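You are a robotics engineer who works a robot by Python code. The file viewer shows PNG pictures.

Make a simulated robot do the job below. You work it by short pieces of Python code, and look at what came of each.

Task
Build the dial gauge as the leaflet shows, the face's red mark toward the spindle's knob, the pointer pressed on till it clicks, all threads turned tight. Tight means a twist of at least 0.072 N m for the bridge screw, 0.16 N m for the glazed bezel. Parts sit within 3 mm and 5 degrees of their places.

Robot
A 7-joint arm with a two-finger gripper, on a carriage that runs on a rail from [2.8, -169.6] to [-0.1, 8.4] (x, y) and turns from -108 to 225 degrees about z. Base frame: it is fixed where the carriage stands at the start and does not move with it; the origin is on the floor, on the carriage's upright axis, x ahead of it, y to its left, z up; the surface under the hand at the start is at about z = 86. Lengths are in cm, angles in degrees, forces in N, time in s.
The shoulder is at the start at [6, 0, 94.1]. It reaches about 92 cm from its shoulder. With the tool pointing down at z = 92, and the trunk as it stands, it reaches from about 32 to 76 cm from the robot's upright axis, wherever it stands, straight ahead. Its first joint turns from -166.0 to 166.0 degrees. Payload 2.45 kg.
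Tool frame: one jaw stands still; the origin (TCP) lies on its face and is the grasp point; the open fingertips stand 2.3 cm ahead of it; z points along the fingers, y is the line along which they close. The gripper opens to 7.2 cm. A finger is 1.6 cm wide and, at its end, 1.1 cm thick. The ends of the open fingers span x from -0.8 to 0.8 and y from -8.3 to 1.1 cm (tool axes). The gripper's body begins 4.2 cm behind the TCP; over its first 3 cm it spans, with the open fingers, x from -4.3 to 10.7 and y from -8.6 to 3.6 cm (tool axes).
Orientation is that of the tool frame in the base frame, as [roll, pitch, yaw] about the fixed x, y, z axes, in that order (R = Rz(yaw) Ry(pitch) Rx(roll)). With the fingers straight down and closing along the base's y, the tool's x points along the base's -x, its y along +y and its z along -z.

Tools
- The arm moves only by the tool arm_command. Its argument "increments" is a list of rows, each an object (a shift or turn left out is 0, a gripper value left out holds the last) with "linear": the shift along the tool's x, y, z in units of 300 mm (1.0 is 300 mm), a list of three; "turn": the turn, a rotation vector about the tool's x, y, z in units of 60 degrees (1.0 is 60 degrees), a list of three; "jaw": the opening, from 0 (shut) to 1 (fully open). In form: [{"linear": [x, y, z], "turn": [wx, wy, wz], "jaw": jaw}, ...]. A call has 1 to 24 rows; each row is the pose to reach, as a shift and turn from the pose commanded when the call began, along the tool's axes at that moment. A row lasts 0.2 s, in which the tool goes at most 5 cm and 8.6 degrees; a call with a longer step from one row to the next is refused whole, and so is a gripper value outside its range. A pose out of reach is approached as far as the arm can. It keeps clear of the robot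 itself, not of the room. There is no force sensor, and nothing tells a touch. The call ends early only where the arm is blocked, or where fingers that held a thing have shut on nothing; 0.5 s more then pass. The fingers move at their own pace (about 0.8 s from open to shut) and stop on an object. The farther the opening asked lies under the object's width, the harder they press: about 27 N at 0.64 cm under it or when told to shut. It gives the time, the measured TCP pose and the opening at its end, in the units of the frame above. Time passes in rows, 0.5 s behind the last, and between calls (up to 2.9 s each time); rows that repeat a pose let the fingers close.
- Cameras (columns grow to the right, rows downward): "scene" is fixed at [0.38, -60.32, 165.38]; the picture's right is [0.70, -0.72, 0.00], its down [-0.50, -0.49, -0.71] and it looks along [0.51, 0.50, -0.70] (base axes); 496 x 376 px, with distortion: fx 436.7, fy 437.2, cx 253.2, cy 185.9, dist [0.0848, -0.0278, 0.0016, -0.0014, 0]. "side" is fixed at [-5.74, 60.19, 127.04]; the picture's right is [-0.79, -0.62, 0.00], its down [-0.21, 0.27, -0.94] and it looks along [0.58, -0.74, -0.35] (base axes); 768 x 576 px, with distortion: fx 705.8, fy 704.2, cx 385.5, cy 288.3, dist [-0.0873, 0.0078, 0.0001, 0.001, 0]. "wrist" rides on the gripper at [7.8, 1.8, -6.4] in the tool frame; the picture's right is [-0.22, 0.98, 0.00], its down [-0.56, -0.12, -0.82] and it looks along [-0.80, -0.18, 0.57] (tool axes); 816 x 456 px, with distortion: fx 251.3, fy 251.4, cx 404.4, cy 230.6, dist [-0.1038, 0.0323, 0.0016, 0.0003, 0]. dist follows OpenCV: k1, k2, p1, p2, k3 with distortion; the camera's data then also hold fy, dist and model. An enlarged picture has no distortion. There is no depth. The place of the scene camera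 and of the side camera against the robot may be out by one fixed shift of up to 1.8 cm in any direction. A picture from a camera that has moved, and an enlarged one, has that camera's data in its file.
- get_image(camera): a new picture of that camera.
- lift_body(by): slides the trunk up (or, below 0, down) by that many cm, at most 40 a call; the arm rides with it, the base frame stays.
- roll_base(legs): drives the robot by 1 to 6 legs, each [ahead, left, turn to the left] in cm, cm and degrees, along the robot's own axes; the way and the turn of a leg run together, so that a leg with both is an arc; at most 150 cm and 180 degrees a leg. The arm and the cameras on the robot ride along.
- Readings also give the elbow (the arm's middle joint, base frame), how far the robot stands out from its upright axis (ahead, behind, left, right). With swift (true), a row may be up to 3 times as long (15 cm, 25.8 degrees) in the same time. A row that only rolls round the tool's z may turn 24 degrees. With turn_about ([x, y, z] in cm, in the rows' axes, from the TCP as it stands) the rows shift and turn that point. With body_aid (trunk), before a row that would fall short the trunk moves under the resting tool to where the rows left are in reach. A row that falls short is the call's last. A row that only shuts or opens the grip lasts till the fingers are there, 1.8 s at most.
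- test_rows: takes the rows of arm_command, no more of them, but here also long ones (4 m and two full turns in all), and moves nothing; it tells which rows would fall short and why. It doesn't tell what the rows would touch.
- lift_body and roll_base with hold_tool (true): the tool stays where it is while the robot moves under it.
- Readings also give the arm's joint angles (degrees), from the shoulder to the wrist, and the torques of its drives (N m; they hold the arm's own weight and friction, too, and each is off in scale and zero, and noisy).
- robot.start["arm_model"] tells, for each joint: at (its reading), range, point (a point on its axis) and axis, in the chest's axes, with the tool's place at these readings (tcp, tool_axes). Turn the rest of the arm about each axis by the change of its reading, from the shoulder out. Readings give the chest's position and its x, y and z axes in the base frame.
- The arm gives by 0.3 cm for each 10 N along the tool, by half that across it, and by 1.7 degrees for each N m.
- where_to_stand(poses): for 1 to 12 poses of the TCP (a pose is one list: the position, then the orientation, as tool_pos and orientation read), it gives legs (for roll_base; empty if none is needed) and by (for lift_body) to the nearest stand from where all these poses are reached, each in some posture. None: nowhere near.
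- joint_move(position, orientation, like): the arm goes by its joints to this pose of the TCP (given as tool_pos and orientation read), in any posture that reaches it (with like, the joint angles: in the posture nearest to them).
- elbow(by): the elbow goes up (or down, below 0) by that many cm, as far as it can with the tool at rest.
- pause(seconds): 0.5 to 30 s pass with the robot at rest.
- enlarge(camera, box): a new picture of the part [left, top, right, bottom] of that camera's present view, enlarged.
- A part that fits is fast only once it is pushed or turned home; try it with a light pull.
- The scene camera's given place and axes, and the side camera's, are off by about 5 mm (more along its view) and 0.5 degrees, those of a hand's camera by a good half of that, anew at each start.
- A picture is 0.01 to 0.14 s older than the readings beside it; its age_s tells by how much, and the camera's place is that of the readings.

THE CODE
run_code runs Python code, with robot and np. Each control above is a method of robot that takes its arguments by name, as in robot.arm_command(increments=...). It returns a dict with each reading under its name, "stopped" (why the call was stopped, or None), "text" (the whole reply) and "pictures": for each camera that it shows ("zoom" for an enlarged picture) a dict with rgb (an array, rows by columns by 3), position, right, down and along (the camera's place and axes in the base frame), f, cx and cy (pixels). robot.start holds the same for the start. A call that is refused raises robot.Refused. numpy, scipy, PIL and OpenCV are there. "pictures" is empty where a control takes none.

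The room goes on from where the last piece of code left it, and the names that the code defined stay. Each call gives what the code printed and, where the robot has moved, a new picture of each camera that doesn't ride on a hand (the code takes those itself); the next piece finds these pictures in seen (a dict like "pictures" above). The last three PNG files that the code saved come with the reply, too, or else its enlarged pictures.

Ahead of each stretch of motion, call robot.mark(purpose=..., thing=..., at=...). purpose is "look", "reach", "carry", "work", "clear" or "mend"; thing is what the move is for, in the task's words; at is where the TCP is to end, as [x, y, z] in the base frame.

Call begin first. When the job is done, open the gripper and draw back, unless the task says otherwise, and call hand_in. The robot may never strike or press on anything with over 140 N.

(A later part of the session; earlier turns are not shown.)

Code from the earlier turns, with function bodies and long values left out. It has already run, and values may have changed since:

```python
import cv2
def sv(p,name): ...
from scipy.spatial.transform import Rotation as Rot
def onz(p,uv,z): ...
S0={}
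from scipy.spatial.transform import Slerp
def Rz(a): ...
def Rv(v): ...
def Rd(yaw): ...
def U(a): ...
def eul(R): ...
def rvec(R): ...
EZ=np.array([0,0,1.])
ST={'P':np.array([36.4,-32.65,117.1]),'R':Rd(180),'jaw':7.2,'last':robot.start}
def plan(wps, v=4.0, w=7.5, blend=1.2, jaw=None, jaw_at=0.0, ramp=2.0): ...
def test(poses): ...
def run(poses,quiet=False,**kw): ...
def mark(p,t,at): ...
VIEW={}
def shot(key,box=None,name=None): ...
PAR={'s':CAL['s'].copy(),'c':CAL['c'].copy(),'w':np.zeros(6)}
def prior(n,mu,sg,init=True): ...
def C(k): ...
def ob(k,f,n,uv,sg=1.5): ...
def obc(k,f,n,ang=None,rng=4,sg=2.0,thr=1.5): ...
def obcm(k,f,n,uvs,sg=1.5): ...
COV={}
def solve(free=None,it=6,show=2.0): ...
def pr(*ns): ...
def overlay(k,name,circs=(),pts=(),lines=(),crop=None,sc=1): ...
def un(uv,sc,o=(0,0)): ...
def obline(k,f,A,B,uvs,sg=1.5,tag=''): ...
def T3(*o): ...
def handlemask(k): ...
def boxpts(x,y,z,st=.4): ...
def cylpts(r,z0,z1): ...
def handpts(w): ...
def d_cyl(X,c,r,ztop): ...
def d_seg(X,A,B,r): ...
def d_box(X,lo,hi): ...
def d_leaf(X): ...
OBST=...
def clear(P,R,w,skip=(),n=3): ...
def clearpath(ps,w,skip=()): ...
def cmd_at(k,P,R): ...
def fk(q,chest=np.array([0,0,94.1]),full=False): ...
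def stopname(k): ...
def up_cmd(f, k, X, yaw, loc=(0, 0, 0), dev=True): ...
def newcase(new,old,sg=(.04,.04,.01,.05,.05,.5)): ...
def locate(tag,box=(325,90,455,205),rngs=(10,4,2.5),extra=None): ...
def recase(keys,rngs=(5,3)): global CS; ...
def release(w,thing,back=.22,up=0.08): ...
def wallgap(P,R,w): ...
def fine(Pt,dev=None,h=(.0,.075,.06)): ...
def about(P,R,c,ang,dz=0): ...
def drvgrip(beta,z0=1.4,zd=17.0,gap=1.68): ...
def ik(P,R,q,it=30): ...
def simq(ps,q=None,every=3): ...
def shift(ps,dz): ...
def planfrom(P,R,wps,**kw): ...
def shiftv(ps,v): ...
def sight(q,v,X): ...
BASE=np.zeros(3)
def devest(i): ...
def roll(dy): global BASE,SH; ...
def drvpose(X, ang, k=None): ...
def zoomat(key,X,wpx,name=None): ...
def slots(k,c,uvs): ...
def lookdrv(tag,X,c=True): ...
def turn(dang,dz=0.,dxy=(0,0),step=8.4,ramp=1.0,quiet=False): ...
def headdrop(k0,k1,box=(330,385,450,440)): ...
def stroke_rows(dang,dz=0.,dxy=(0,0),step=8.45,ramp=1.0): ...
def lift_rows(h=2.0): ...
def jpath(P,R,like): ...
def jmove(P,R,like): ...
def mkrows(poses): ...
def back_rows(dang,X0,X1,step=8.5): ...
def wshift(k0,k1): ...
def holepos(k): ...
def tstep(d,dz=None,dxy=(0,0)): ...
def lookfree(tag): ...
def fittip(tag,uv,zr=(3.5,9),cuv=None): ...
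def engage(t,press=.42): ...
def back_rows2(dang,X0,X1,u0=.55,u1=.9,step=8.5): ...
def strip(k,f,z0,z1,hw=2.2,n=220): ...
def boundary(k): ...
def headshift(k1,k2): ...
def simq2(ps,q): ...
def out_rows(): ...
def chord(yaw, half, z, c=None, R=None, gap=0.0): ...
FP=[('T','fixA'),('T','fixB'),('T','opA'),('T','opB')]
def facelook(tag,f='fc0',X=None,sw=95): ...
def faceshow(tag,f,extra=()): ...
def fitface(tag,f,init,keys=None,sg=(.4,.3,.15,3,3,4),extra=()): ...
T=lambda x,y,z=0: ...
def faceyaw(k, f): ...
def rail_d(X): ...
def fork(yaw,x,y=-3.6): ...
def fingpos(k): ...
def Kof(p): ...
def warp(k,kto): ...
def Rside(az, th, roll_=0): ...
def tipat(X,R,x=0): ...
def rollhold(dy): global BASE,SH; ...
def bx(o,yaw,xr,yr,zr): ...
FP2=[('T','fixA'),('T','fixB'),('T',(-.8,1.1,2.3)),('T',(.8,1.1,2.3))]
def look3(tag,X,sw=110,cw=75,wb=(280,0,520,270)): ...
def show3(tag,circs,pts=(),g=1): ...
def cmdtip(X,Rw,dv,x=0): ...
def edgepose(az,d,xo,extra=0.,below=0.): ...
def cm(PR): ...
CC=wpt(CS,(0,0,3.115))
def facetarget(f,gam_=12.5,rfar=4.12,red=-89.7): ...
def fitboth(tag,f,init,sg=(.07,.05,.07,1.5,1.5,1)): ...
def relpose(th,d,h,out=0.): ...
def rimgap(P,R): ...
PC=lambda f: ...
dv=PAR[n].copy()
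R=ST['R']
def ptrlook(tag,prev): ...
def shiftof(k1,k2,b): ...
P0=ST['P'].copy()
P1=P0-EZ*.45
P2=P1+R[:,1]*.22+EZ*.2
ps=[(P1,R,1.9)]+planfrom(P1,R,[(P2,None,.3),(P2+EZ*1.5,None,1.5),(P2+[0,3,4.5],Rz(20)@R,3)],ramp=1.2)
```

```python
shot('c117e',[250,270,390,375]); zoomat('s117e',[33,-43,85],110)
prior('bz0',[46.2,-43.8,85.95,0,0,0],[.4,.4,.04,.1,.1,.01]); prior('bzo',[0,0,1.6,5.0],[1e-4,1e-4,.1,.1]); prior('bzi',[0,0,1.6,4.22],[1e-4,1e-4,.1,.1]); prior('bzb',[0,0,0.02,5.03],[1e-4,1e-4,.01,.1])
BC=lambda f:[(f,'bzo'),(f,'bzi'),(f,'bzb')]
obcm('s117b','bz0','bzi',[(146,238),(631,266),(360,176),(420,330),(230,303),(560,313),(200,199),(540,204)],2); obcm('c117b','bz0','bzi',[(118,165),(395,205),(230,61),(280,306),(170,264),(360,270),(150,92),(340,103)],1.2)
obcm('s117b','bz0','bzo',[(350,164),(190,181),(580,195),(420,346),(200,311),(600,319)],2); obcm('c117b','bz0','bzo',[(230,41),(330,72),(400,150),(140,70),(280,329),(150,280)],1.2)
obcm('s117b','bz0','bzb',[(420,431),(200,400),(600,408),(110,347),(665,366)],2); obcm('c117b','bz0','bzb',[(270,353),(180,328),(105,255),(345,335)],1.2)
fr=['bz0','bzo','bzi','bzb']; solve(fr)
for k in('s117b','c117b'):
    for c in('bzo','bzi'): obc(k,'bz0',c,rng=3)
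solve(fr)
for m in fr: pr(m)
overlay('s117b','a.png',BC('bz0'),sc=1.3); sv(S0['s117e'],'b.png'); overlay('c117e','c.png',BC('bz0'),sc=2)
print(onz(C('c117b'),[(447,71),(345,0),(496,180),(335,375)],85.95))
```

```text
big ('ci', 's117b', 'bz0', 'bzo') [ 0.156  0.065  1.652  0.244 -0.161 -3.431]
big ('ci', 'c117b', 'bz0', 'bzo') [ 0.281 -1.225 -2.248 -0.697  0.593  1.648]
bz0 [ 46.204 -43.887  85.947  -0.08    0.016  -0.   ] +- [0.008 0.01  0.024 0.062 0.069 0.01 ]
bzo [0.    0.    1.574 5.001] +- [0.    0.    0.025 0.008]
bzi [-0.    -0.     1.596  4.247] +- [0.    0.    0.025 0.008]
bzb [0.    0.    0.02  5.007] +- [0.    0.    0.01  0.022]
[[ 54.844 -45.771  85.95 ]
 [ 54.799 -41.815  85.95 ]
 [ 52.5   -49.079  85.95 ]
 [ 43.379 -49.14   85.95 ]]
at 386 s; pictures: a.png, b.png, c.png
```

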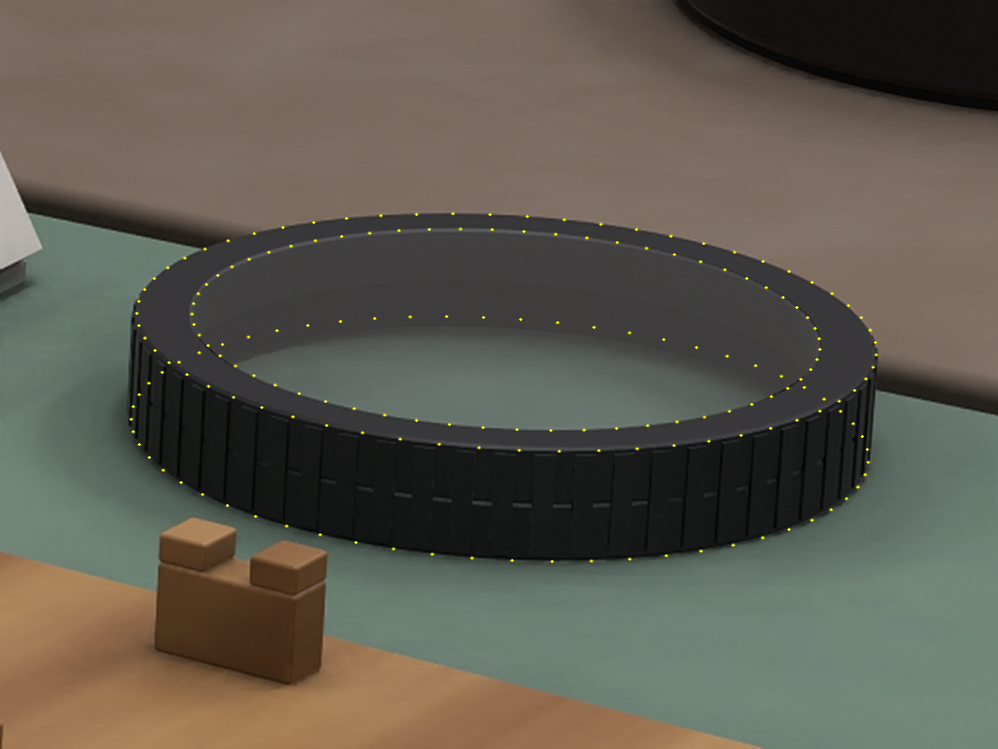

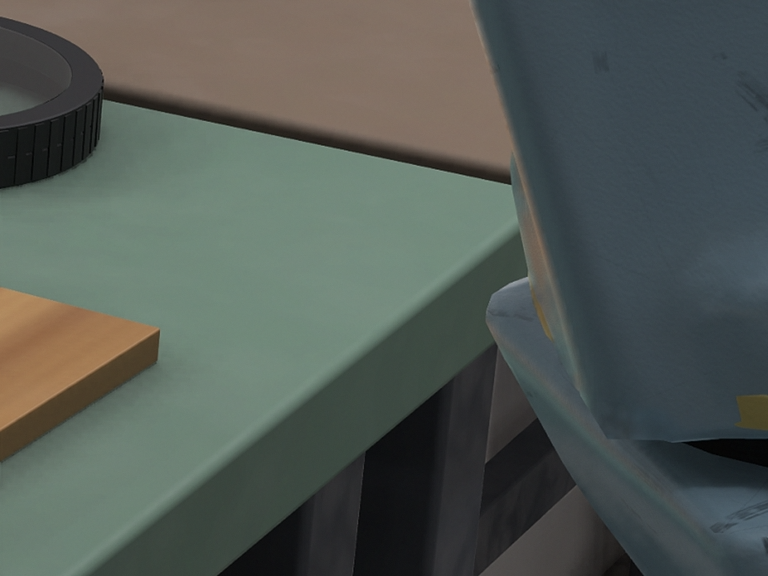

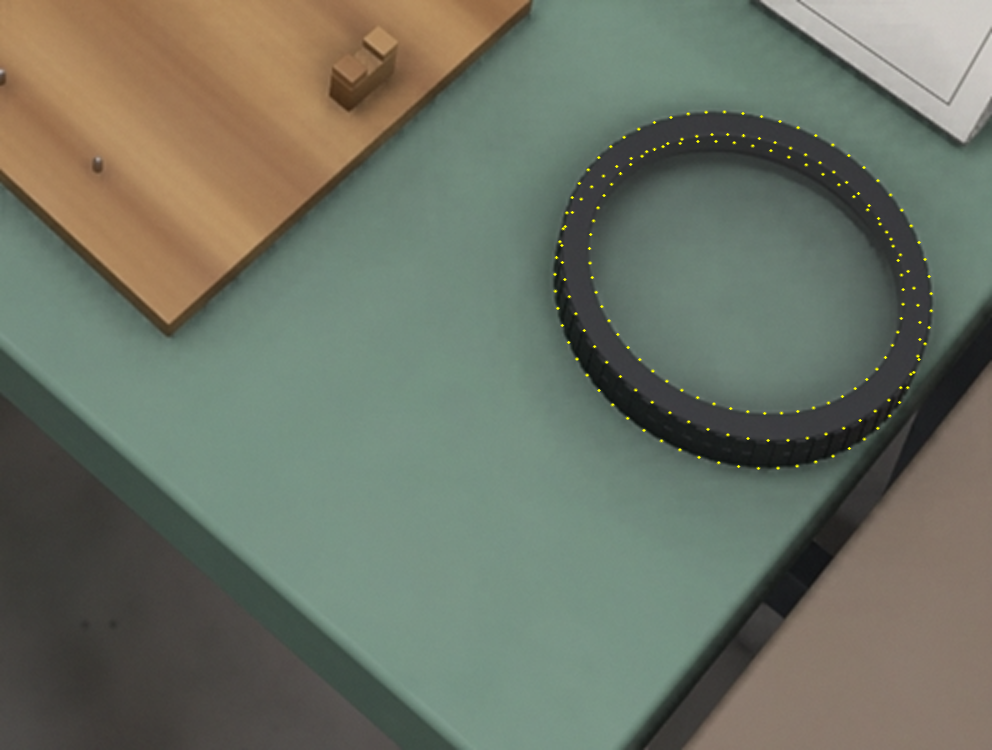

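```python
print(onz(C('s117e'),[(520,233),(300,408),(88,576)],85.85),onz(C('c117e'),[un((0,347),2),un((230,550),2),un((462,750),2)],85.85))
BZ=PAR['bz0'][:3].copy(); XE_=31.35; cx_end=XE_+5.0-1.5; az=174.; Lp=(BZ[0]-cx_end)/np.cos(np.radians(6)); BE=BZ+U(az)*Lp; print(BE)
def forkB(c,x,z=86.45,yaw=az):
    R=Rd(yaw); P=c-R@np.array([x,-3.6,0]); P[2]=z+2.3; return P,R
B70=BASE+np.array([1.17,-72,0]); q=np.array(ST['last']['joint angles']); Pa=ST['P']+B70-BASE
F0=forkB(BZ,4.9); F1=forkB(BE,4.23); print(F0[0],F1[0],clear(*F0,7.2,(),4))
ps=planfrom(Pa,ST['R'],[(F0[0]+EZ*2.5,F0[1]),F0,F1+(1.2,)]); q=simq([(P-B70,R,None) for P,R,_ in ps],q,every=4)
Rb=Rside(-10,0); Gb=tipat(BE-U(-10)*(5.0-.36),Rb)
ps=planfrom(*F1,[(F1[0]+[.5,0,3.5],None),(Gb[0]+[-1,0,6],Rside(-10,25)),(Gb[0]+[-2,0.3,-.3],Rb)]); q=simq([(P-B70,R,None) for P,R,_ in ps],q,every=2); print(len(ps),fk(q,full=True)[3][[3,5]]+B70)
Pk=tipat(np.r_[CC[:2],92.]-U(-10)*4.64,Rb)[0]
for by in(-12,-8): B=np.array([0.,by,0]); print(by,np.round(ik(Pk-B,Rb,q)))
```

```text
[[ 31.006 -46.207  85.85 ]
 [ 30.803 -33.128  85.85 ]
 [ 30.651 -22.526  85.85 ]] [[ 30.854 -30.304  85.85 ]
 [ 30.969 -38.68   85.85 ]
 [ 31.167 -46.283  85.85 ]]
[ 34.85  -42.693  85.947]
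[ 51.453 -40.819  88.75 ] [ 39.433 -39.555  88.75 ] [(0.52, 'fix', 'table'), (0.52, 'mov', 'table'), (1.82, 'fix', 'leaflet'), (2.12, 'box', 'leaflet')]
0 [44.1 20.6 98.6] [-42.  16. -17. 109. -12.  65.  73.]
4 [46.7 24.1 95.6] [-39.  23. -11. 104. -12.  62.  51.]
8 [49.6 28.  91.8] [-35.  31.  -3.  97. -14.  61.  28.]
12 [47.4 29.3 88.8] [-36.  32.  -1. 102. -14.  54.  26.]
16 [42.6 29.8 88.8] [-40.  28.  -1. 109. -12.  50.  32.]
20 [38.5 30.2 88.8] [-43.  25.  -1. 115. -12.  47.  36.]
21 [38.3 30.2 88.8] [-44.  25.  -1. 115. -12.  46.  37.]
0 [38.4 30.2 89.5] [-44.  24.  -1. 115. -12.  48.  36.]
2 [38.  30.1 91.7] [-46.  22.  -2. 114. -18.  52.  36.]
4 [36.3 29.9 92.2] [-54.  21.  -4. 116. -31.  54.  39.]
6 [34.5 29.6 92.1] [-61.  20.  -6. 120. -44.  55.  43.]
8 [32.6 29.3 92.1] [-69.  20.  -8. 124. -58.  57.  47.]
10 [30.7 29.  92.1] [-76.  20.  -9. 129. -71.  60.  50.]
12 [28.9 28.8 92. ] [-82.  21. -10. 134. -83.  65.  52.]
14 [27.  28.5 91.9] [-88.  22. -10. 139. -94.  70.  53.]
16 [25.7 28.4 90.3] [ -94.   30.  -11.  142. -104.   79.   59.]
18 [25.1 28.5 87. ] [ -99.   44.  -13.  142. -108.   89.   67.]
20 [24.9 28.6 85.6] [-100.   49.  -14.  140. -108.   93.   69.]
21 [[  2.073 -36.948 117.703]
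 [  8.132 -38.033  85.645]]
-12 [ -92.   42.  -26.  130. -120.   86.   57.]
-8 [ -91.   41.  -27.  137. -124.   86.   63.]
at 386 s; pictures: none, as the robot has not moved
```

```python
cx_end=34.4; Lp=(BZ[0]-cx_end)/np.cos(np.radians(6)); BE=BZ+U(az)*Lp; F1=forkB(BE,4.23)
mark('reach','glazed bezel',F0[0]); roll(-72)
ps=plan([(F0[0]+EZ*5-[.8,1,0],Rz(-6)@F0[1]),(F0[0]+EZ*2.2,F0[1],2)],jaw=7.2,jaw_at=.2); print(test(ps),clearpath(ps,7.2)); run(ps)
zoomat('s118',BZ+[1,0,1.5],100); shot('w118',[150,0,470,260]); n=stopname('w118'); prior(n,PAR[n].copy(),[.3]*3+[.3]*3)
overlay('s118','a.png',BC('bz0'),FP,sc=1.5); overlay('w118','b.png',BC('bz0'),FP,sc=1.5); pr(n)
```

```text
rolled [  1.2  -70.45   0.  ] [1.31, -68.52, 1.1] None 389.5 [-0.43   0.262  0.032  0.091 -0.111  0.32 ]
every row is in reach ((2.72, 'fix', 'table'), 11)
cmd [ 51.453 -40.819  90.95 ] err [-0.693  1.149  0.1  ] [ 0.17  -0.318  0.801] w 7.19 q [-32.9, 31.4, -1.5, 97.9, -14.7, 58.8, 21.4] tq [-1.46, -24.89, 2.06, -11.58, -0.13, 0.07, 0.28] n 12
T154 [-0.381  0.323  0.069  0.143 -0.224  0.149] +- None
at 392 s; pictures: scene, side, a.png, b.png
```

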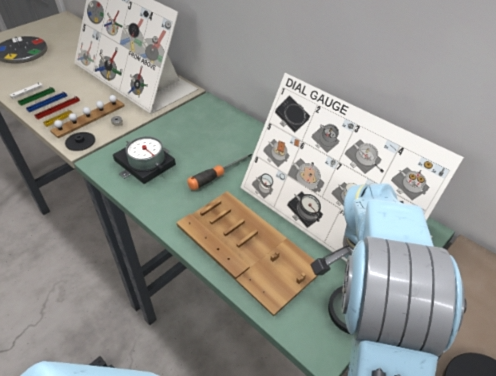

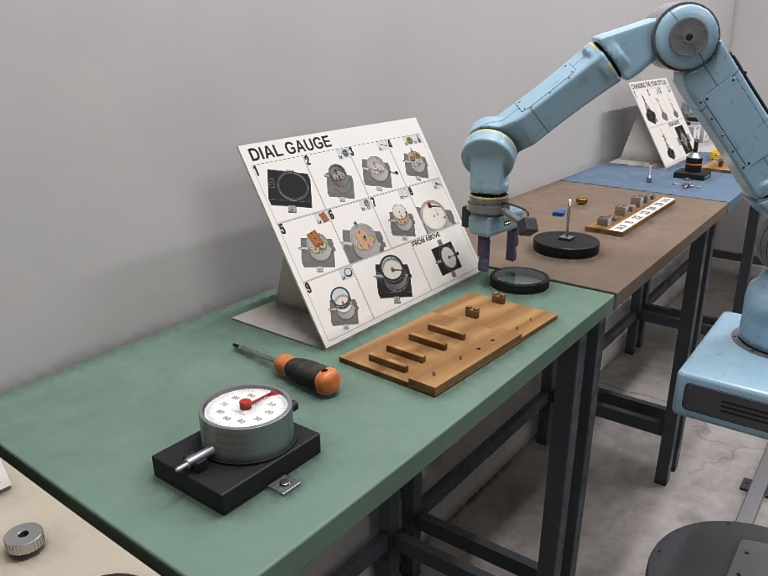

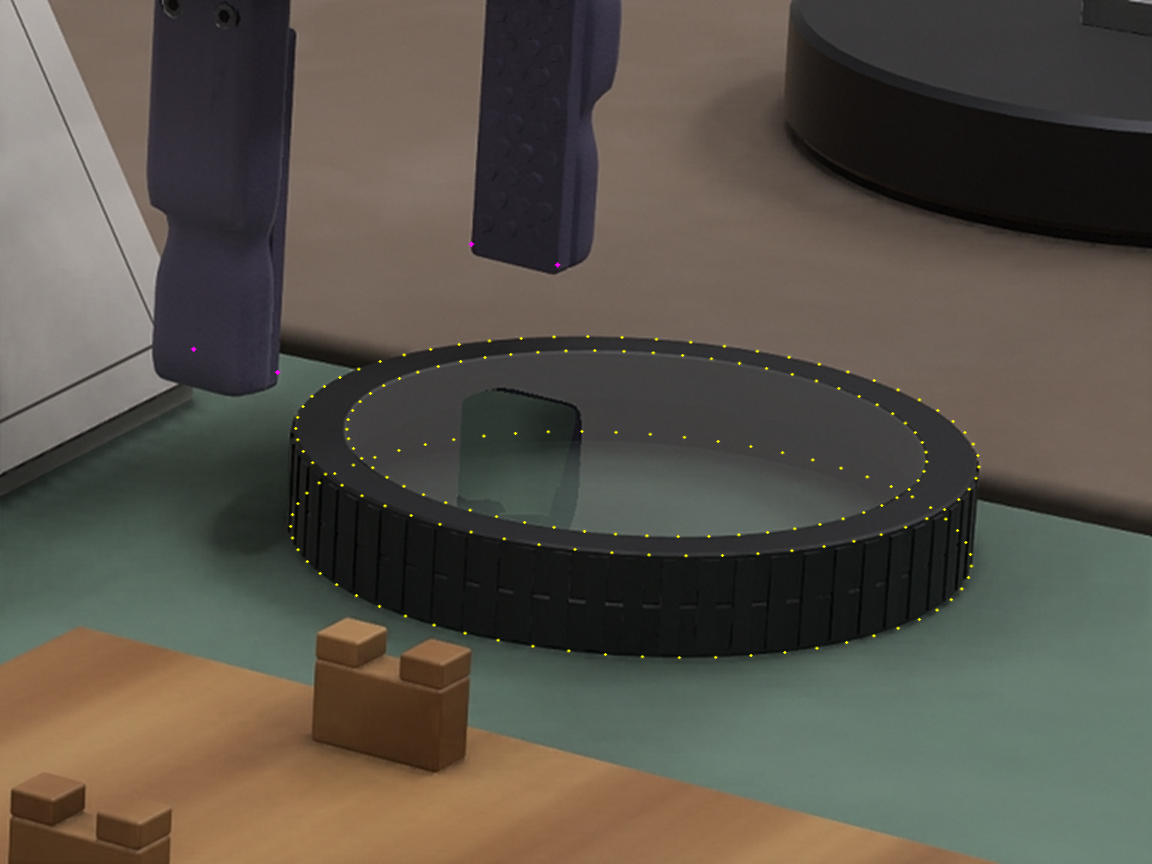

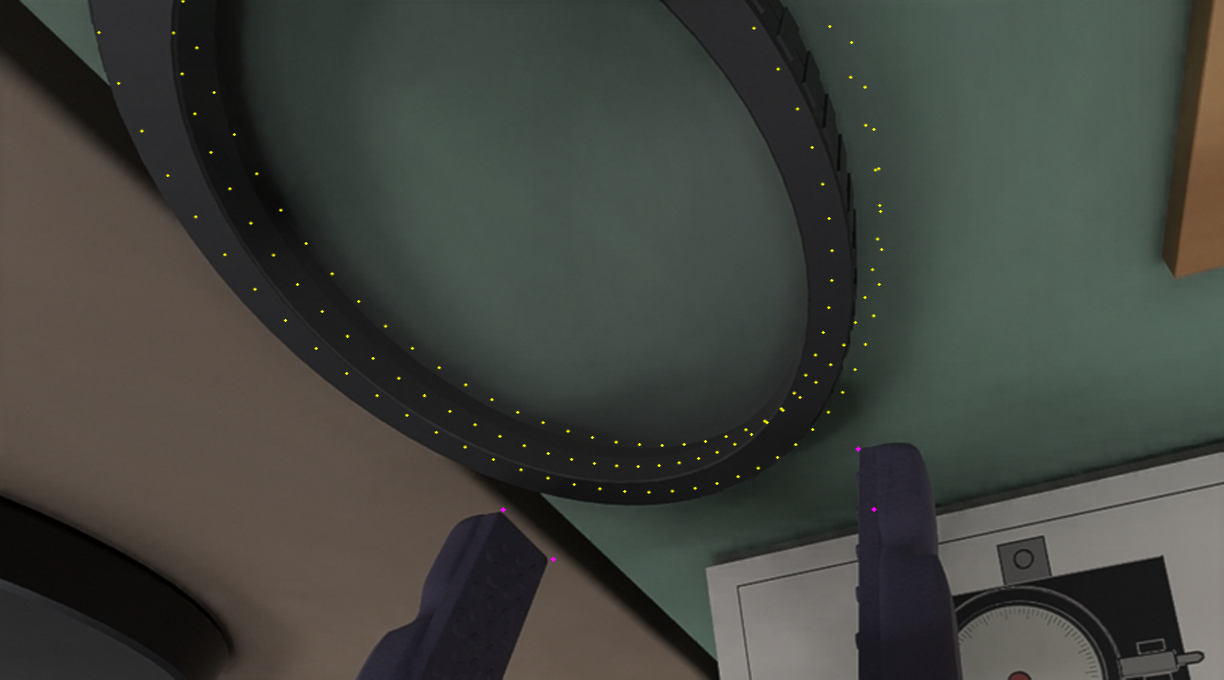

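```python
print(ST['P'],eul(ST['R']),ST['jaw'],BASE)
print(F0,F1,BE,dv,n)
print({k:v for k,v in ST['last'].items() if k not in('pictures','text')})
```

```text
[ 51.453 -40.819  90.95 ] [180.   0. 174.] 7.2 [  1.15 -68.25   0.  ]
(array([ 51.453, -40.819,  88.75 ]), array([[-0.995,  0.105,  0.   ],
       [ 0.105,  0.995,  0.   ],
       [ 0.   ,  0.   , -1.   ]])) (array([ 38.983, -39.508,  88.75 ]), array([[-0.995,  0.105,  0.   ],
       [ 0.105,  0.995,  0.   ],
       [ 0.   ,  0.   , -1.   ]])) [ 34.4   -42.646  85.947] [-0.149  0.233  0.032 -0.006  0.029  0.087] T154
{'stopped': None, 'clock': 392.3, 'tool_pos': [50.76, -39.67, 91.05], 'orientation': [179.8, 0.3, 174.8], 'gripper_width': 7.19, 'joint angles': [-32.9, 31.4, -1.5, 97.9, -14.7, 58.8, 21.4], 'joint torques': [-1.46, -24.89, 2.06, -11.58, -0.13, 0.07, 0.28], 'elbow': [27.67, -54.36, 126.67], "joints allow a turn about the tool's z of": [260.0, -220.0], 'trunk travel left (down, up)': [-42.5, 16.5], 'robot x, y, heading': [1.31, -68.56, 1.1], 'stands out': [55.9, 22.8, 97.4, 122.6], 'chest position': [1.22, -68.05, 94.25], 'chest axes': [[0.9999, 0.0169, -0.0001], [-0.0169, 0.9999, -0.0001], [0.0001, 0.0001, 1.0]]}
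at 392 s; pictures: none, as the robot has not moved
```

```python
print(PAR[n], VIEW['w118'][0],VIEW['s118'][0])
PAR[n][:]=[-.8,1.0,.1,0,0,.8]
obcm('w118','bz0','bzo',[un(p,1.5) for p in [(630,505),(465,466),(175,220),(90,5),(848,340),(770,452)]],sg=3)
obcm('w118','bz0','bzi',[un(p,1.5) for p in [(808,290),(665,3),(172,40),(620,482)]],sg=3)
ob('s118','T','fixA',un((277,383),1.5),sg=3); ob('s118','T','opA',un((555,273),1.5),sg=3); ob('s118','T','opB',un((471,253),1.5),sg=3)
solve([n]); print(PAR[n],COV[n])
overlay('s118','a.png',BC('bz0'),FP2,sc=1.5); overlay('w118','b.png',BC('bz0'),FP2,sc=1.5);
```

```text
[-0.381  0.323  0.069  0.143 -0.224  0.149] 154 154
big ('ci', 'w118', 'bz0', 'bzo') [ 0.043  0.086  0.347 -0.927 -0.194 -2.415]
[-0.668  0.848  0.107  0.151 -0.152  0.149] [0.043 0.047 0.046 0.265 0.264 0.27 ]
at 392 s; pictures: a.png, b.png
```

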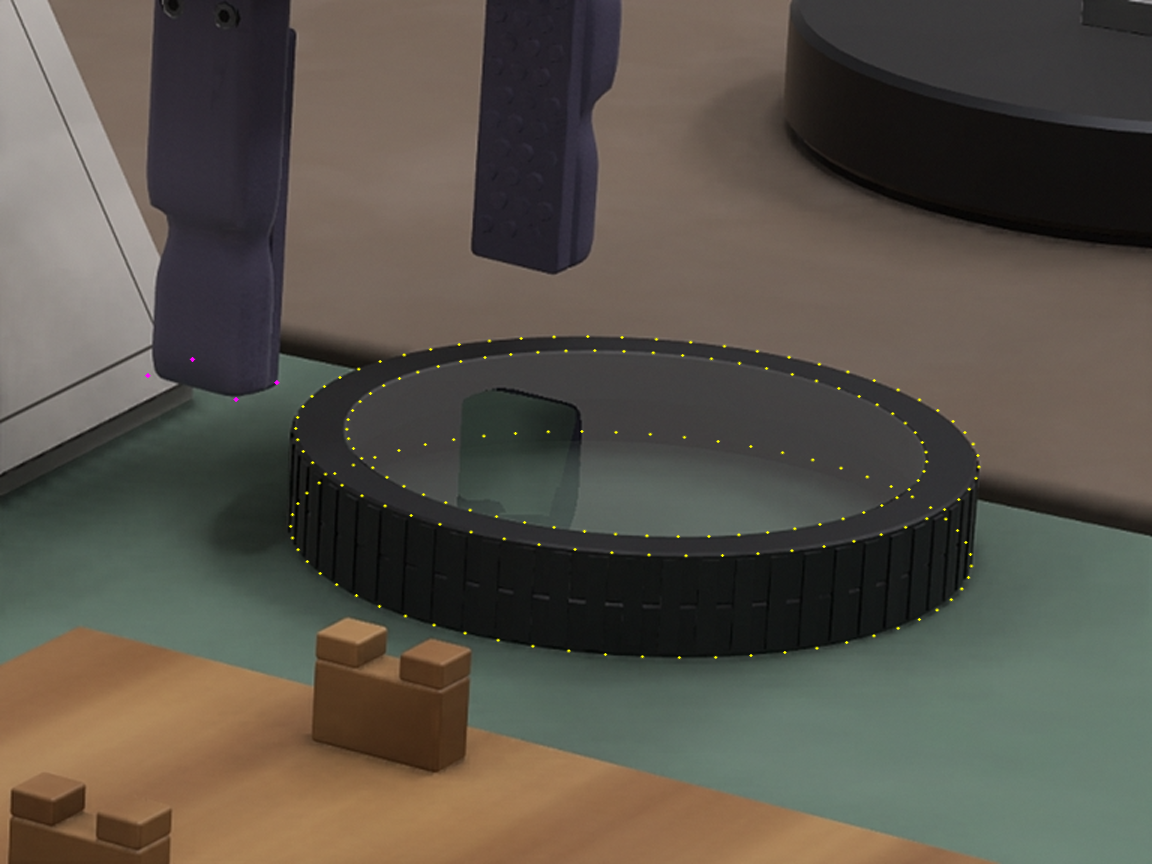

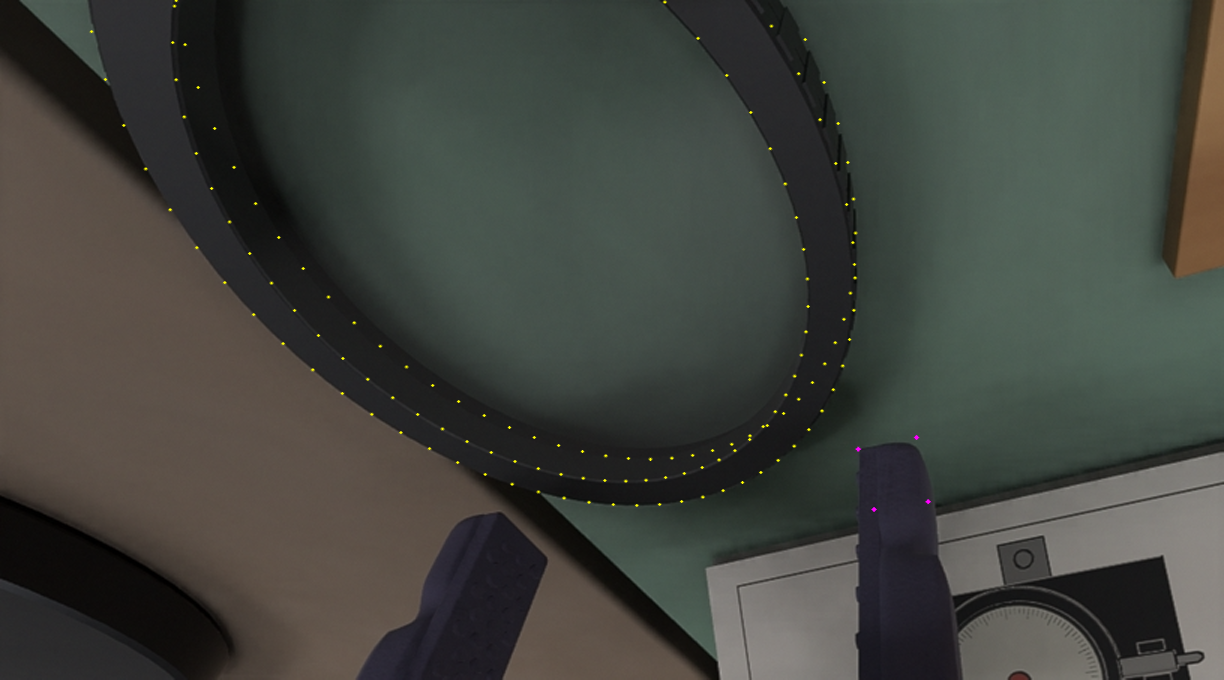

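```python
def heading():
    a=ST['last']['chest axes'][0]; return np.degrees(np.arctan2(a[1],a[0]))
ANC={}
def anchor(k):
    d=PAR[stopname(k)]; ANC.update(Pc=VIEW[k][1].copy(),Pw=VIEW[k][1]+d[:3],dR=Rv(d[3:]),h=heading())
def w2c(P,R): return ANC['Pc']+Rz(-ANC['h'])@(np.array(P,float)-ANC['Pw']),ANC['dR'].T@R
anchor('w118'); ANC['dR']=Rv([.15,-.15,.4]); print(ANC['h'])
a0=w2c(*F0); a1=w2c(*F1); am=w2c(F0[0]+(F1[0]-F0[0])*1.2/12.5,F0[1])
print(a0[0],a1[0],eul(a0[1]))
ps=plan([(a0[0]+[0,0,1.3],a0[1],1.2),(a0[0],a0[1],1.0),(am[0],am[1],.7),(a1[0],a1[1],1.5)],ramp=1.5)
print(len(ps)); print(test(ps))
for P,R,_ in ps[:8]:
    Pw=ANC['Pw']+Rz(ANC['h'])@(P-ANC['Pc']); Rw=ANC['dR']@R
    out=[]
    for a in('fix','mov'):
        X=Pw+handpts(7.2)[a]@Rw.T; r=np.linalg.norm(X[:,:2]-BZ[:2],axis=1)-5; z=X[:,2]-87.55
        out.append(np.where((r>0)&(z>0),np.hypot(r,z),np.maximum(r,z)).min())
    print(Pw,np.round(out,2),clear(Pw,Rw,7.2))
```

```text
0.968303316202004
[ 52.107 -41.678  88.643] [ 39.661 -40.157  88.643] [-179.835   -0.133  173.6  ]
14
every row is in reach
[ 50.916 -40.137  90.859] [1.12 0.99] [(2.61, 'mov', 'table'), (2.63, 'fix', 'table'), (3.25, 'fix', 'leaflet')]
[ 51.203 -40.501  90.28 ] [0.62 0.43] [(2.04, 'mov', 'table'), (2.05, 'fix', 'table'), (2.71, 'fix', 'leaflet')]
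[ 51.385 -40.78   89.428] [0.42 0.38] [(1.2, 'fix', 'table'), (1.2, 'mov', 'table'), (2.13, 'fix', 'leaflet')]
[ 51.102 -40.782  88.882] [0.2 0.2] [(0.65, 'fix', 'table'), (0.65, 'mov', 'table'), (2.19, 'fix', 'leaflet')]
[ 50.386 -40.706  88.75 ] [-0.3 -0.3] [(0.52, 'fix', 'table'), (0.52, 'mov', 'table'), (2.87, 'fix', 'leaflet')]
[ 49.239 -40.586  88.75 ] [-0.94 -0.94] [(0.52, 'fix', 'table'), (0.52, 'mov', 'table'), (4.01, 'fix', 'leaflet')]
[ 47.789 -40.433  88.75 ] [-1.1 -1.1] [(0.52, 'fix', 'table'), (0.52, 'mov', 'table'), (5.3, 'box', 'leaflet')]
[ 46.298 -40.277  88.75 ] [-1.1 -1.1] [(0.52, 'fix', 'table'), (0.52, 'mov', 'table'), (5.27, 'fix', 'tray')]
at 392 s; pictures: scene, side
```

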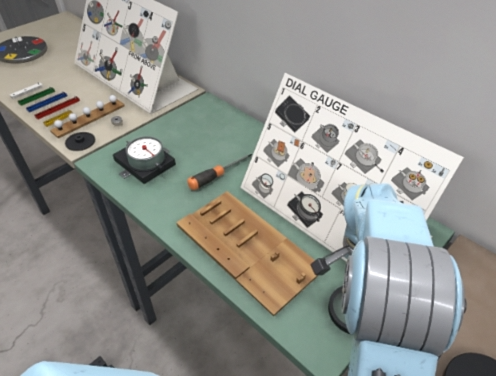

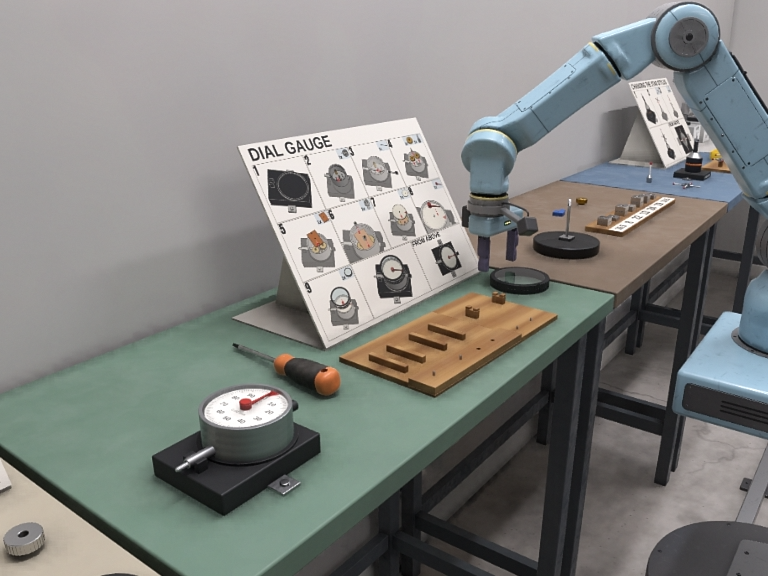

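```python
mark('work','glazed bezel',F1[0])
r=run(ps)
look3('119',BE+[0,0,1],sw=110,cw=110,wb=(200,0,620,300))
n=stopname('w119'); d0=np.r_[ANC['Pw']+Rz(ANC['h'])@(ST['P']-ANC['Pc'])-ST['P'],.15,-.15,.3]; PAR[n][:]=d0; prior(n,d0,[.12]*3+[.3]*3)
print(PAR['bz0'])
prior('bz1',np.r_[BE,0,0,PAR['bz0'][5]],[.5,.5,.03,.1,.1,.01])
show3('119',BC('bz1'))
```

```text
cmd [ 39.661 -40.157  88.643] err [-0.591  0.837  0.117] [-0.048 -0.129  1.1  ] w 7.19 q [-41.9, 23.5, -1.0, 117.8, -11.3, 45.1, 35.0] tq [-1.57, -20.04, 2.25, -10.31, -0.07, 0.12, 0.3] n 14
Traceback (most recent call last):
  File "code171", line 6, in look3
    zoomat('s'+tag,X,sw); zoomat('c'+tag,X,cw); shot('w'+tag,list(wb))
                          ~~~~~~^^^^^^^^^^^^^^
  File "code79", line 4, in zoomat
    return shot(key,[u-wpx/2,v-h/2,u+wpx/2,v+h/2],name)
  File "code14", line 6, in shot
    p=Z(cam,box) if box is not None else robot.get_image(camera=cam)['pictures'][cam]
      ~^^^^^^^^^
  File "code7", line 35, in Z
    def Z(cam,box): return robot.enlarge(camera=cam,box=[float(b) for b in box])['pictures']['zoom']
                           ~~~~~~~~~~~~~^^^^^^^^^^^^^^^^^^^^^^^^^^^^^^^^^^^^^^^^
Refused: 387.3538052542482 is not a number from 0 to 376
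at 396 s; pictures: scene, side, 790_zoom.png
```

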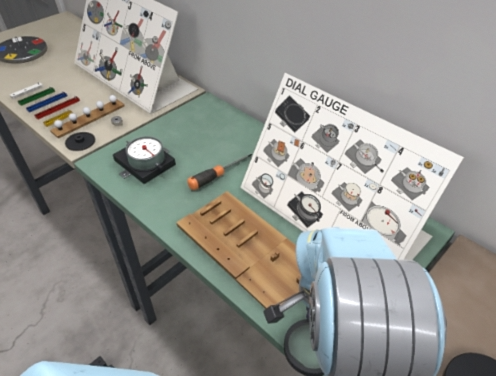

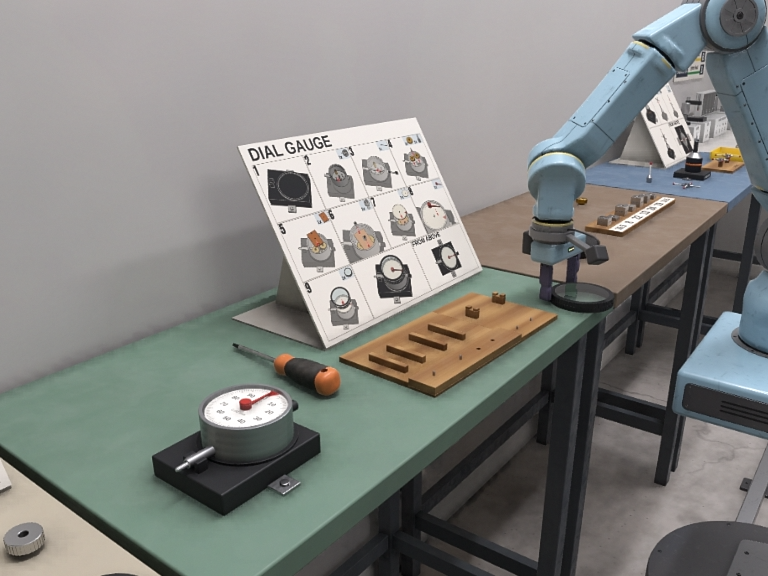

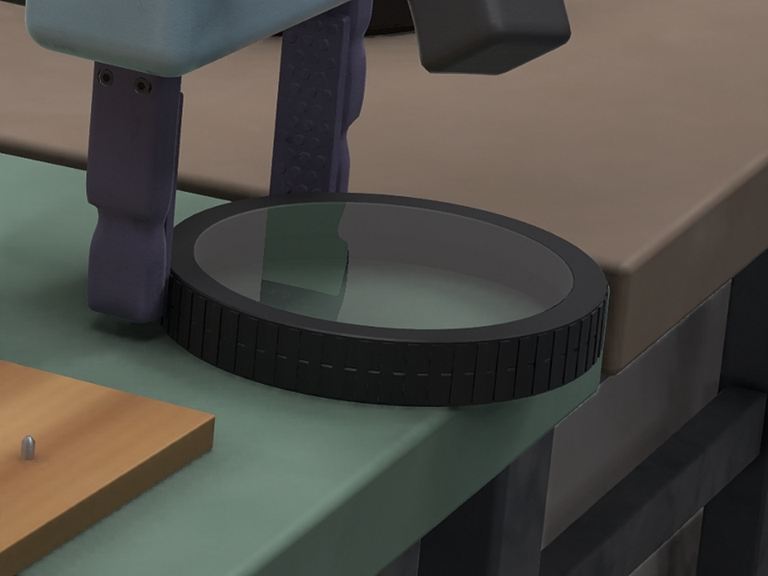

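```python
shot('w119',[130,0,650,290]); shot('c119',[255,300,355,375])
n=stopname('w119'); d0=np.r_[ANC['Pw']+Rz(ANC['h'])@(ST['P']-ANC['Pc'])-ST['P'],.15,-.15,.3]; PAR[n][:]=d0; prior(n,d0,[.12]*3+[.3]*3)
print(PAR['bz0'],d0)
prior('bz1',np.r_[BE,0,0,PAR['bz0'][5]],[.5,.5,.03,.1,.1,.01])
show3('119',BC('bz1'),pts=[('W',(30.9,y,85.94)) for y in range(-49,-33,2)],g=.7)
```

```text
[ 46.204 -43.887  85.947  -0.08    0.016  -0.   ] [-0.678  0.649  0.107  0.15  -0.15   0.3  ]
at 396 s; pictures: a.png, b.png, c.png
```

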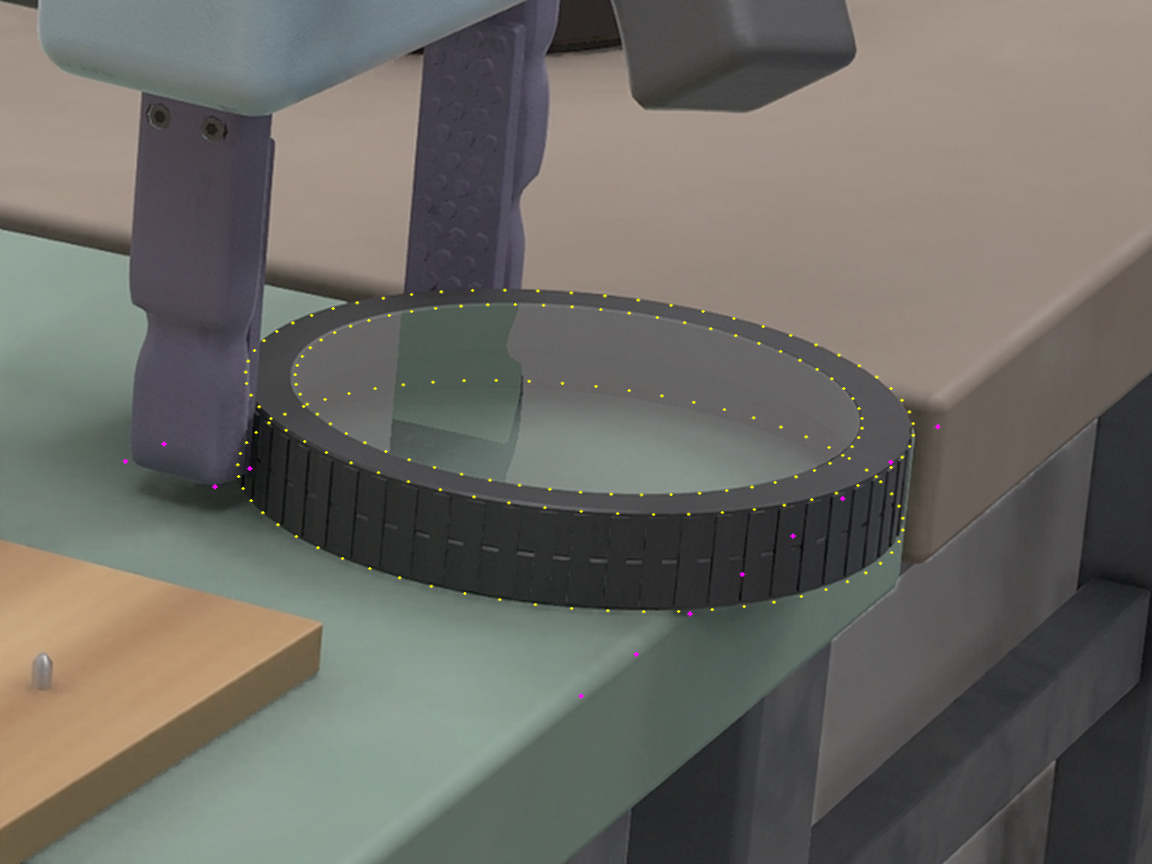

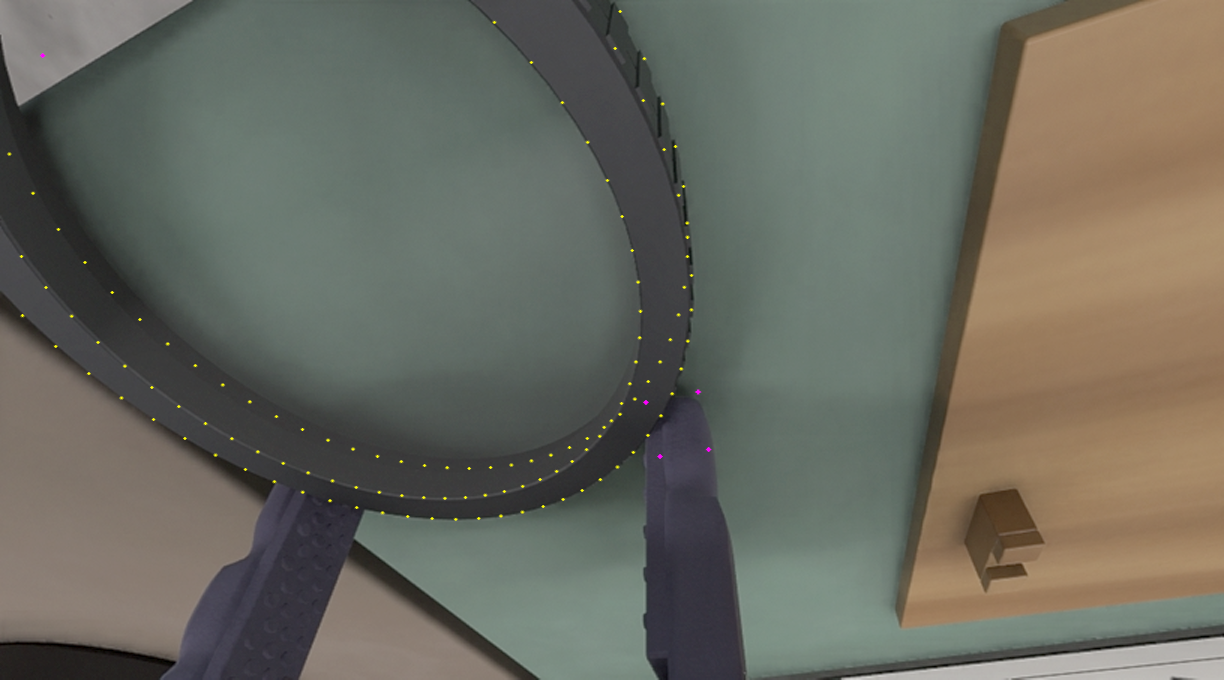

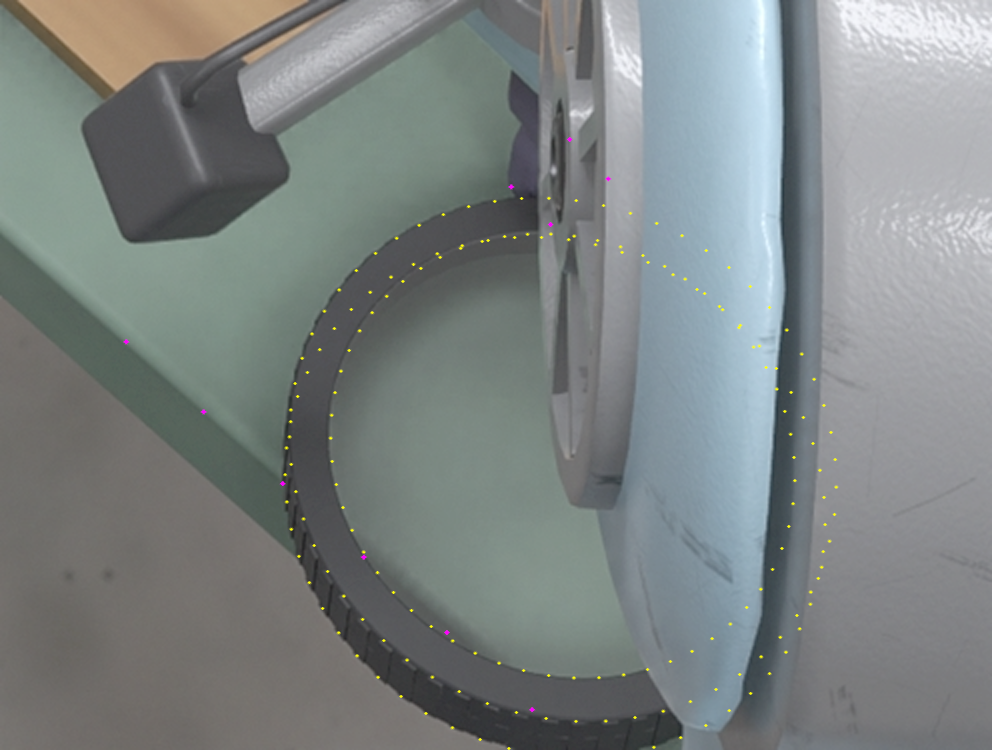

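```python
for rng in(5,3):
    for k in('s119','w119','c119'):
        for c in('bzo','bzi'): obc(k,'bz1',c,rng=rng)
    obc('s119','bz1','bzb',ang=np.arange(60,190,6.),rng=rng)
    solve(['bz1',n],show=4)
print(PAR['bz1'],PAR[n]); B1=PAR['bz1'][:3].copy()
def cylo(c,R,z0,z1):
    def f(X):
        r=np.linalg.norm(X[:,:2]-c[:2],axis=1)-R; z=np.maximum(X[:,2]-z1,z0-X[:,2]); return np.where((r>0)&(z>0),np.hypot(r,z),np.maximum(r,z))
    return f
OBST['bezel']=cylo(B1,5.02,85.95,87.55)
print(OBST['table'](np.array([[28,-43,85.],[28,-53,85.],[28,-43,70.],[28,-43,83.]])))
anchor('w119'); ANC['dR']=Rv([.15,-.15,.5])
def c2w(P,R): return ANC['Pw']+Rz(ANC['h'])@(P-ANC['Pc']),Rz(ANC['h']*.7)@R
AZ=-10; Rg=Rside(AZ,0); Gb=B1-U(AZ)*(4.66+2.3); print(Gb)
def W(P,R,v=4): 
    return ANC['Pc']+Rz(-ANC['h'])@(np.array(P,float)-ANC['Pw']),Rz(-ANC['h']*.7)@R,v
P0,R0=c2w(ST['P'],ST['R'])
print(np.linalg.norm(rvec(R0.T@Rg)))
sl=Slerp([0,1],Rot.from_matrix([R0,Rside(AZ,20)]))
wps=[W(P0+[.5,0,.8],R0,1.0),W(P0+[.3,0,4.5],sl(.06).as_matrix(),2.5),W(Gb+[-2,.3,5],Rside(AZ,20),3),W(Gb-U(AZ)*2.2+[0,0,-.6],Rg,2),W(Gb-U(AZ)*1.2+[0,0,-.6],Rg,1)]
ps=plan(wps,jaw=3.2,jaw_at=.4)
for i,(P,R,j) in enumerate(ps):
    Pw,Rw=c2w(P,R); print(i,Pw,j,clear(Pw,Rw,7.2,n=1),clear(Pw,Rw,3.2,n=1))
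simq([(P-BASE,R,j) for P,R,j in ps],every=2); print(test(ps))
```

```text
[ 34.43  -42.612  85.972  -0.034  -0.016   0.   ] [-0.706  0.691  0.151  0.152 -0.046  0.27 ]
[2. 2. 2. 2.]
[ 27.576 -41.404  85.972]
117.536391382956
0 [ 39.069 -39.465  88.983] None [(-0.01, 'fix', 'bezel')] [(-0.75, 'mov', 'bezel')]
1 [ 39.23  -39.465  89.888] None [(0.11, 'fix', 'bezel')] [(0.07, 'mov', 'bezel')]
2 [ 39.246 -39.475  91.512] None [(1.64, 'fix', 'bezel')] [(1.64, 'fix', 'bezel')]
3 [ 38.748 -39.529  92.767] None [(2.8, 'fix', 'bezel')] [(2.8, 'fix', 'bezel')]
4 [ 37.876 -39.631  93.06 ] None [(2.96, 'fix', 'bezel')] [(2.96, 'fix', 'bezel')]
5 [ 36.848 -39.754  92.885] None [(2.71, 'fix', 'bezel')] [(2.71, 'fix', 'bezel')]
6 [ 35.82  -39.877  92.711] None [(2.48, 'fix', 'bezel')] [(2.48, 'fix', 'bezel')]
7 [ 34.792 -40.     92.536] None [(2.28, 'fix', 'bezel')] [(2.28, 'fix', 'bezel')]
8 [ 33.764 -40.123  92.362] 3.2 [(2.1, 'fix', 'bezel')] [(2.1, 'fix', 'bezel')]
9 [ 32.736 -40.246  92.187] 3.2 [(1.95, 'fix', 'bezel')] [(1.95, 'fix', 'bezel')]
10 [ 31.708 -40.369  92.013] 3.2 [(1.82, 'fix', 'bezel')] [(1.82, 'fix', 'bezel')]
11 [ 30.68  -40.492  91.838] 3.2 [(1.72, 'fix', 'bezel')] [(1.72, 'fix', 'bezel')]
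12 [ 29.652 -40.616  91.664] 3.2 [(1.64, 'fix', 'bezel')] [(1.64, 'fix', 'bezel')]
13 [ 28.625 -40.739  91.489] 3.2 [(1.58, 'fix', 'bezel')] [(1.58, 'fix', 'bezel')]
14 [ 27.597 -40.862  91.315] 3.2 [(1.69, 'fix', 'bezel')] [(1.69, 'fix', 'bezel')]
15 [ 26.589 -40.982  91.103] 3.2 [(2.05, 'fix', 'bezel')] [(2.05, 'fix', 'bezel')]
16 [ 25.871 -41.056  90.344] 3.2 [(2.1, 'fix', 'bezel')] [(2.1, 'fix', 'bezel')]
17 [ 25.527 -41.072  88.88 ] 3.2 [(1.91, 'fix', 'bezel')] [(1.91, 'fix', 'bezel')]
18 [ 25.511 -41.055  87.012] 3.2 [(1.75, 'fix', 'bezel')] [(1.75, 'fix', 'bezel')]
19 [ 25.813 -41.097  85.806] 3.2 [(1.45, 'fix', 'bezel')] [(1.45, 'fix', 'bezel')]
20 [ 26.18  -41.158  85.372] 3.2 [(1.21, 'fix', 'bezel')] [(1.21, 'fix', 'bezel')]
21 [ 26.394 -41.195  85.372] 3.2 [(1.02, 'fix', 'bezel')] [(1.02, 'fix', 'bezel')]
0 [38.6 28.1 88.8] [-42.  24.  -1. 117. -11.  46.  35.]
2 [38.8 28.1 91.4] [-44.  21.  -2. 115. -16.  51.  34.]
4 [37.4 27.9 92.9] [-50.  19.  -4. 117. -29.  54.  37.]
6 [35.4 27.7 92.6] [-59.  19.  -7. 121. -43.  54.  43.]
8 [33.3 27.5 92.2] [-67.  19.  -8. 125. -57.  57.  49.]
10 [31.2 27.3 91.9] [-74.  20.  -9. 130. -71.  60.  54.]
12 [29.2 27.1 91.5] [-81.  21. -10. 135. -83.  66.  57.]
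14 [27.1 26.9 91.2] [-88.  24. -10. 140. -93.  72.  58.]
16 [25.4 26.7 90.2] [ -94.   29.  -10.  145. -103.   79.   61.]
18 [25.  26.7 86.9] [ -98.   43.  -12.  144. -108.   89.   70.]
20 [25.7 26.6 85.2] [ -99.   50.  -14.  143. -110.   92.   73.]
21 [25.9 26.6 85.2] [ -98.   50.  -14.  143. -110.   92.   73.]
every row is in reach
at 396 s; pictures: scene, side
```

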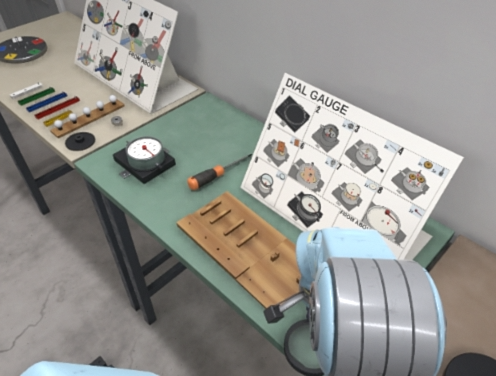

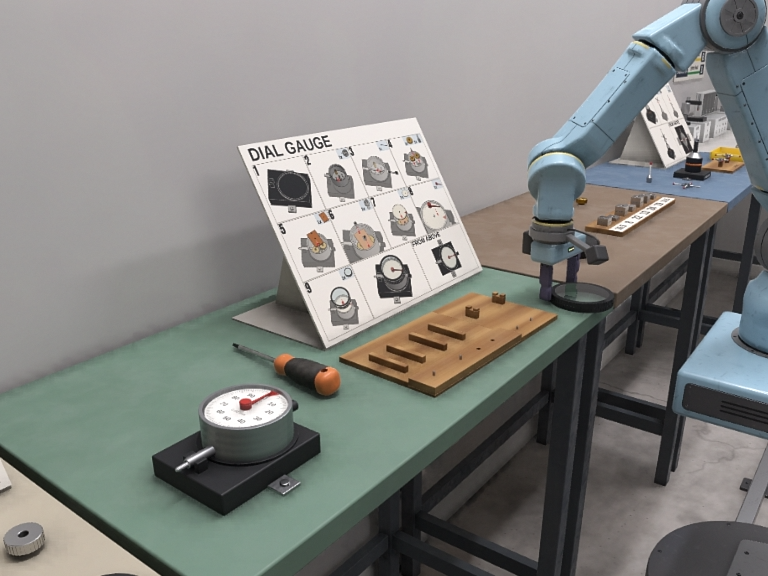

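```python
wps=[W(P0+[.6,0,.7],R0,1.0),W(P0+[.3,0,5],sl(.07).as_matrix(),2.5),W(Gb+[-2.6,.4,5.6],Rside(AZ,22),3),W(Gb-U(AZ)*2.6+[0,0,-.6],Rg,2),W(Gb-U(AZ)*1.3+[0,0,-.6],Rg,1)]
ps=plan(wps,jaw=3.2,jaw_at=.4); print(len(ps))
mark('reach','glazed bezel',Gb)
r=run(ps)
zoomat('s120',Gb+U(AZ)*3+[0,0,.7],110); shot('w120',[200,60,680,330]); shot('c120',[235,300,335,375])
n=stopname('w120'); Pw,Rw=c2w(ST['P'],ST['R']); d0=np.r_[Pw-ST['P'],rvec(Rw@ST['R'].T)]; PAR[n][:]=d0; prior(n,d0,[.3]*3+[.6]*3)
show3('120',BC('bz1'),g=.7)
```

```text
23
cmd [ 26.974 -41.655  85.221] err [-0.674  0.685  0.029] [ 0.046 -0.313  1.178] w 3.19 q [-97.8, 50.5, -12.8, 143.1, -110.3, 94.0, 73.2] tq [-0.41, -22.41, -0.49, 0.41, 0.07, 0.74, 0.22] n 23
at 400 s; pictures: scene, side, a.png, b.png, c.png
```

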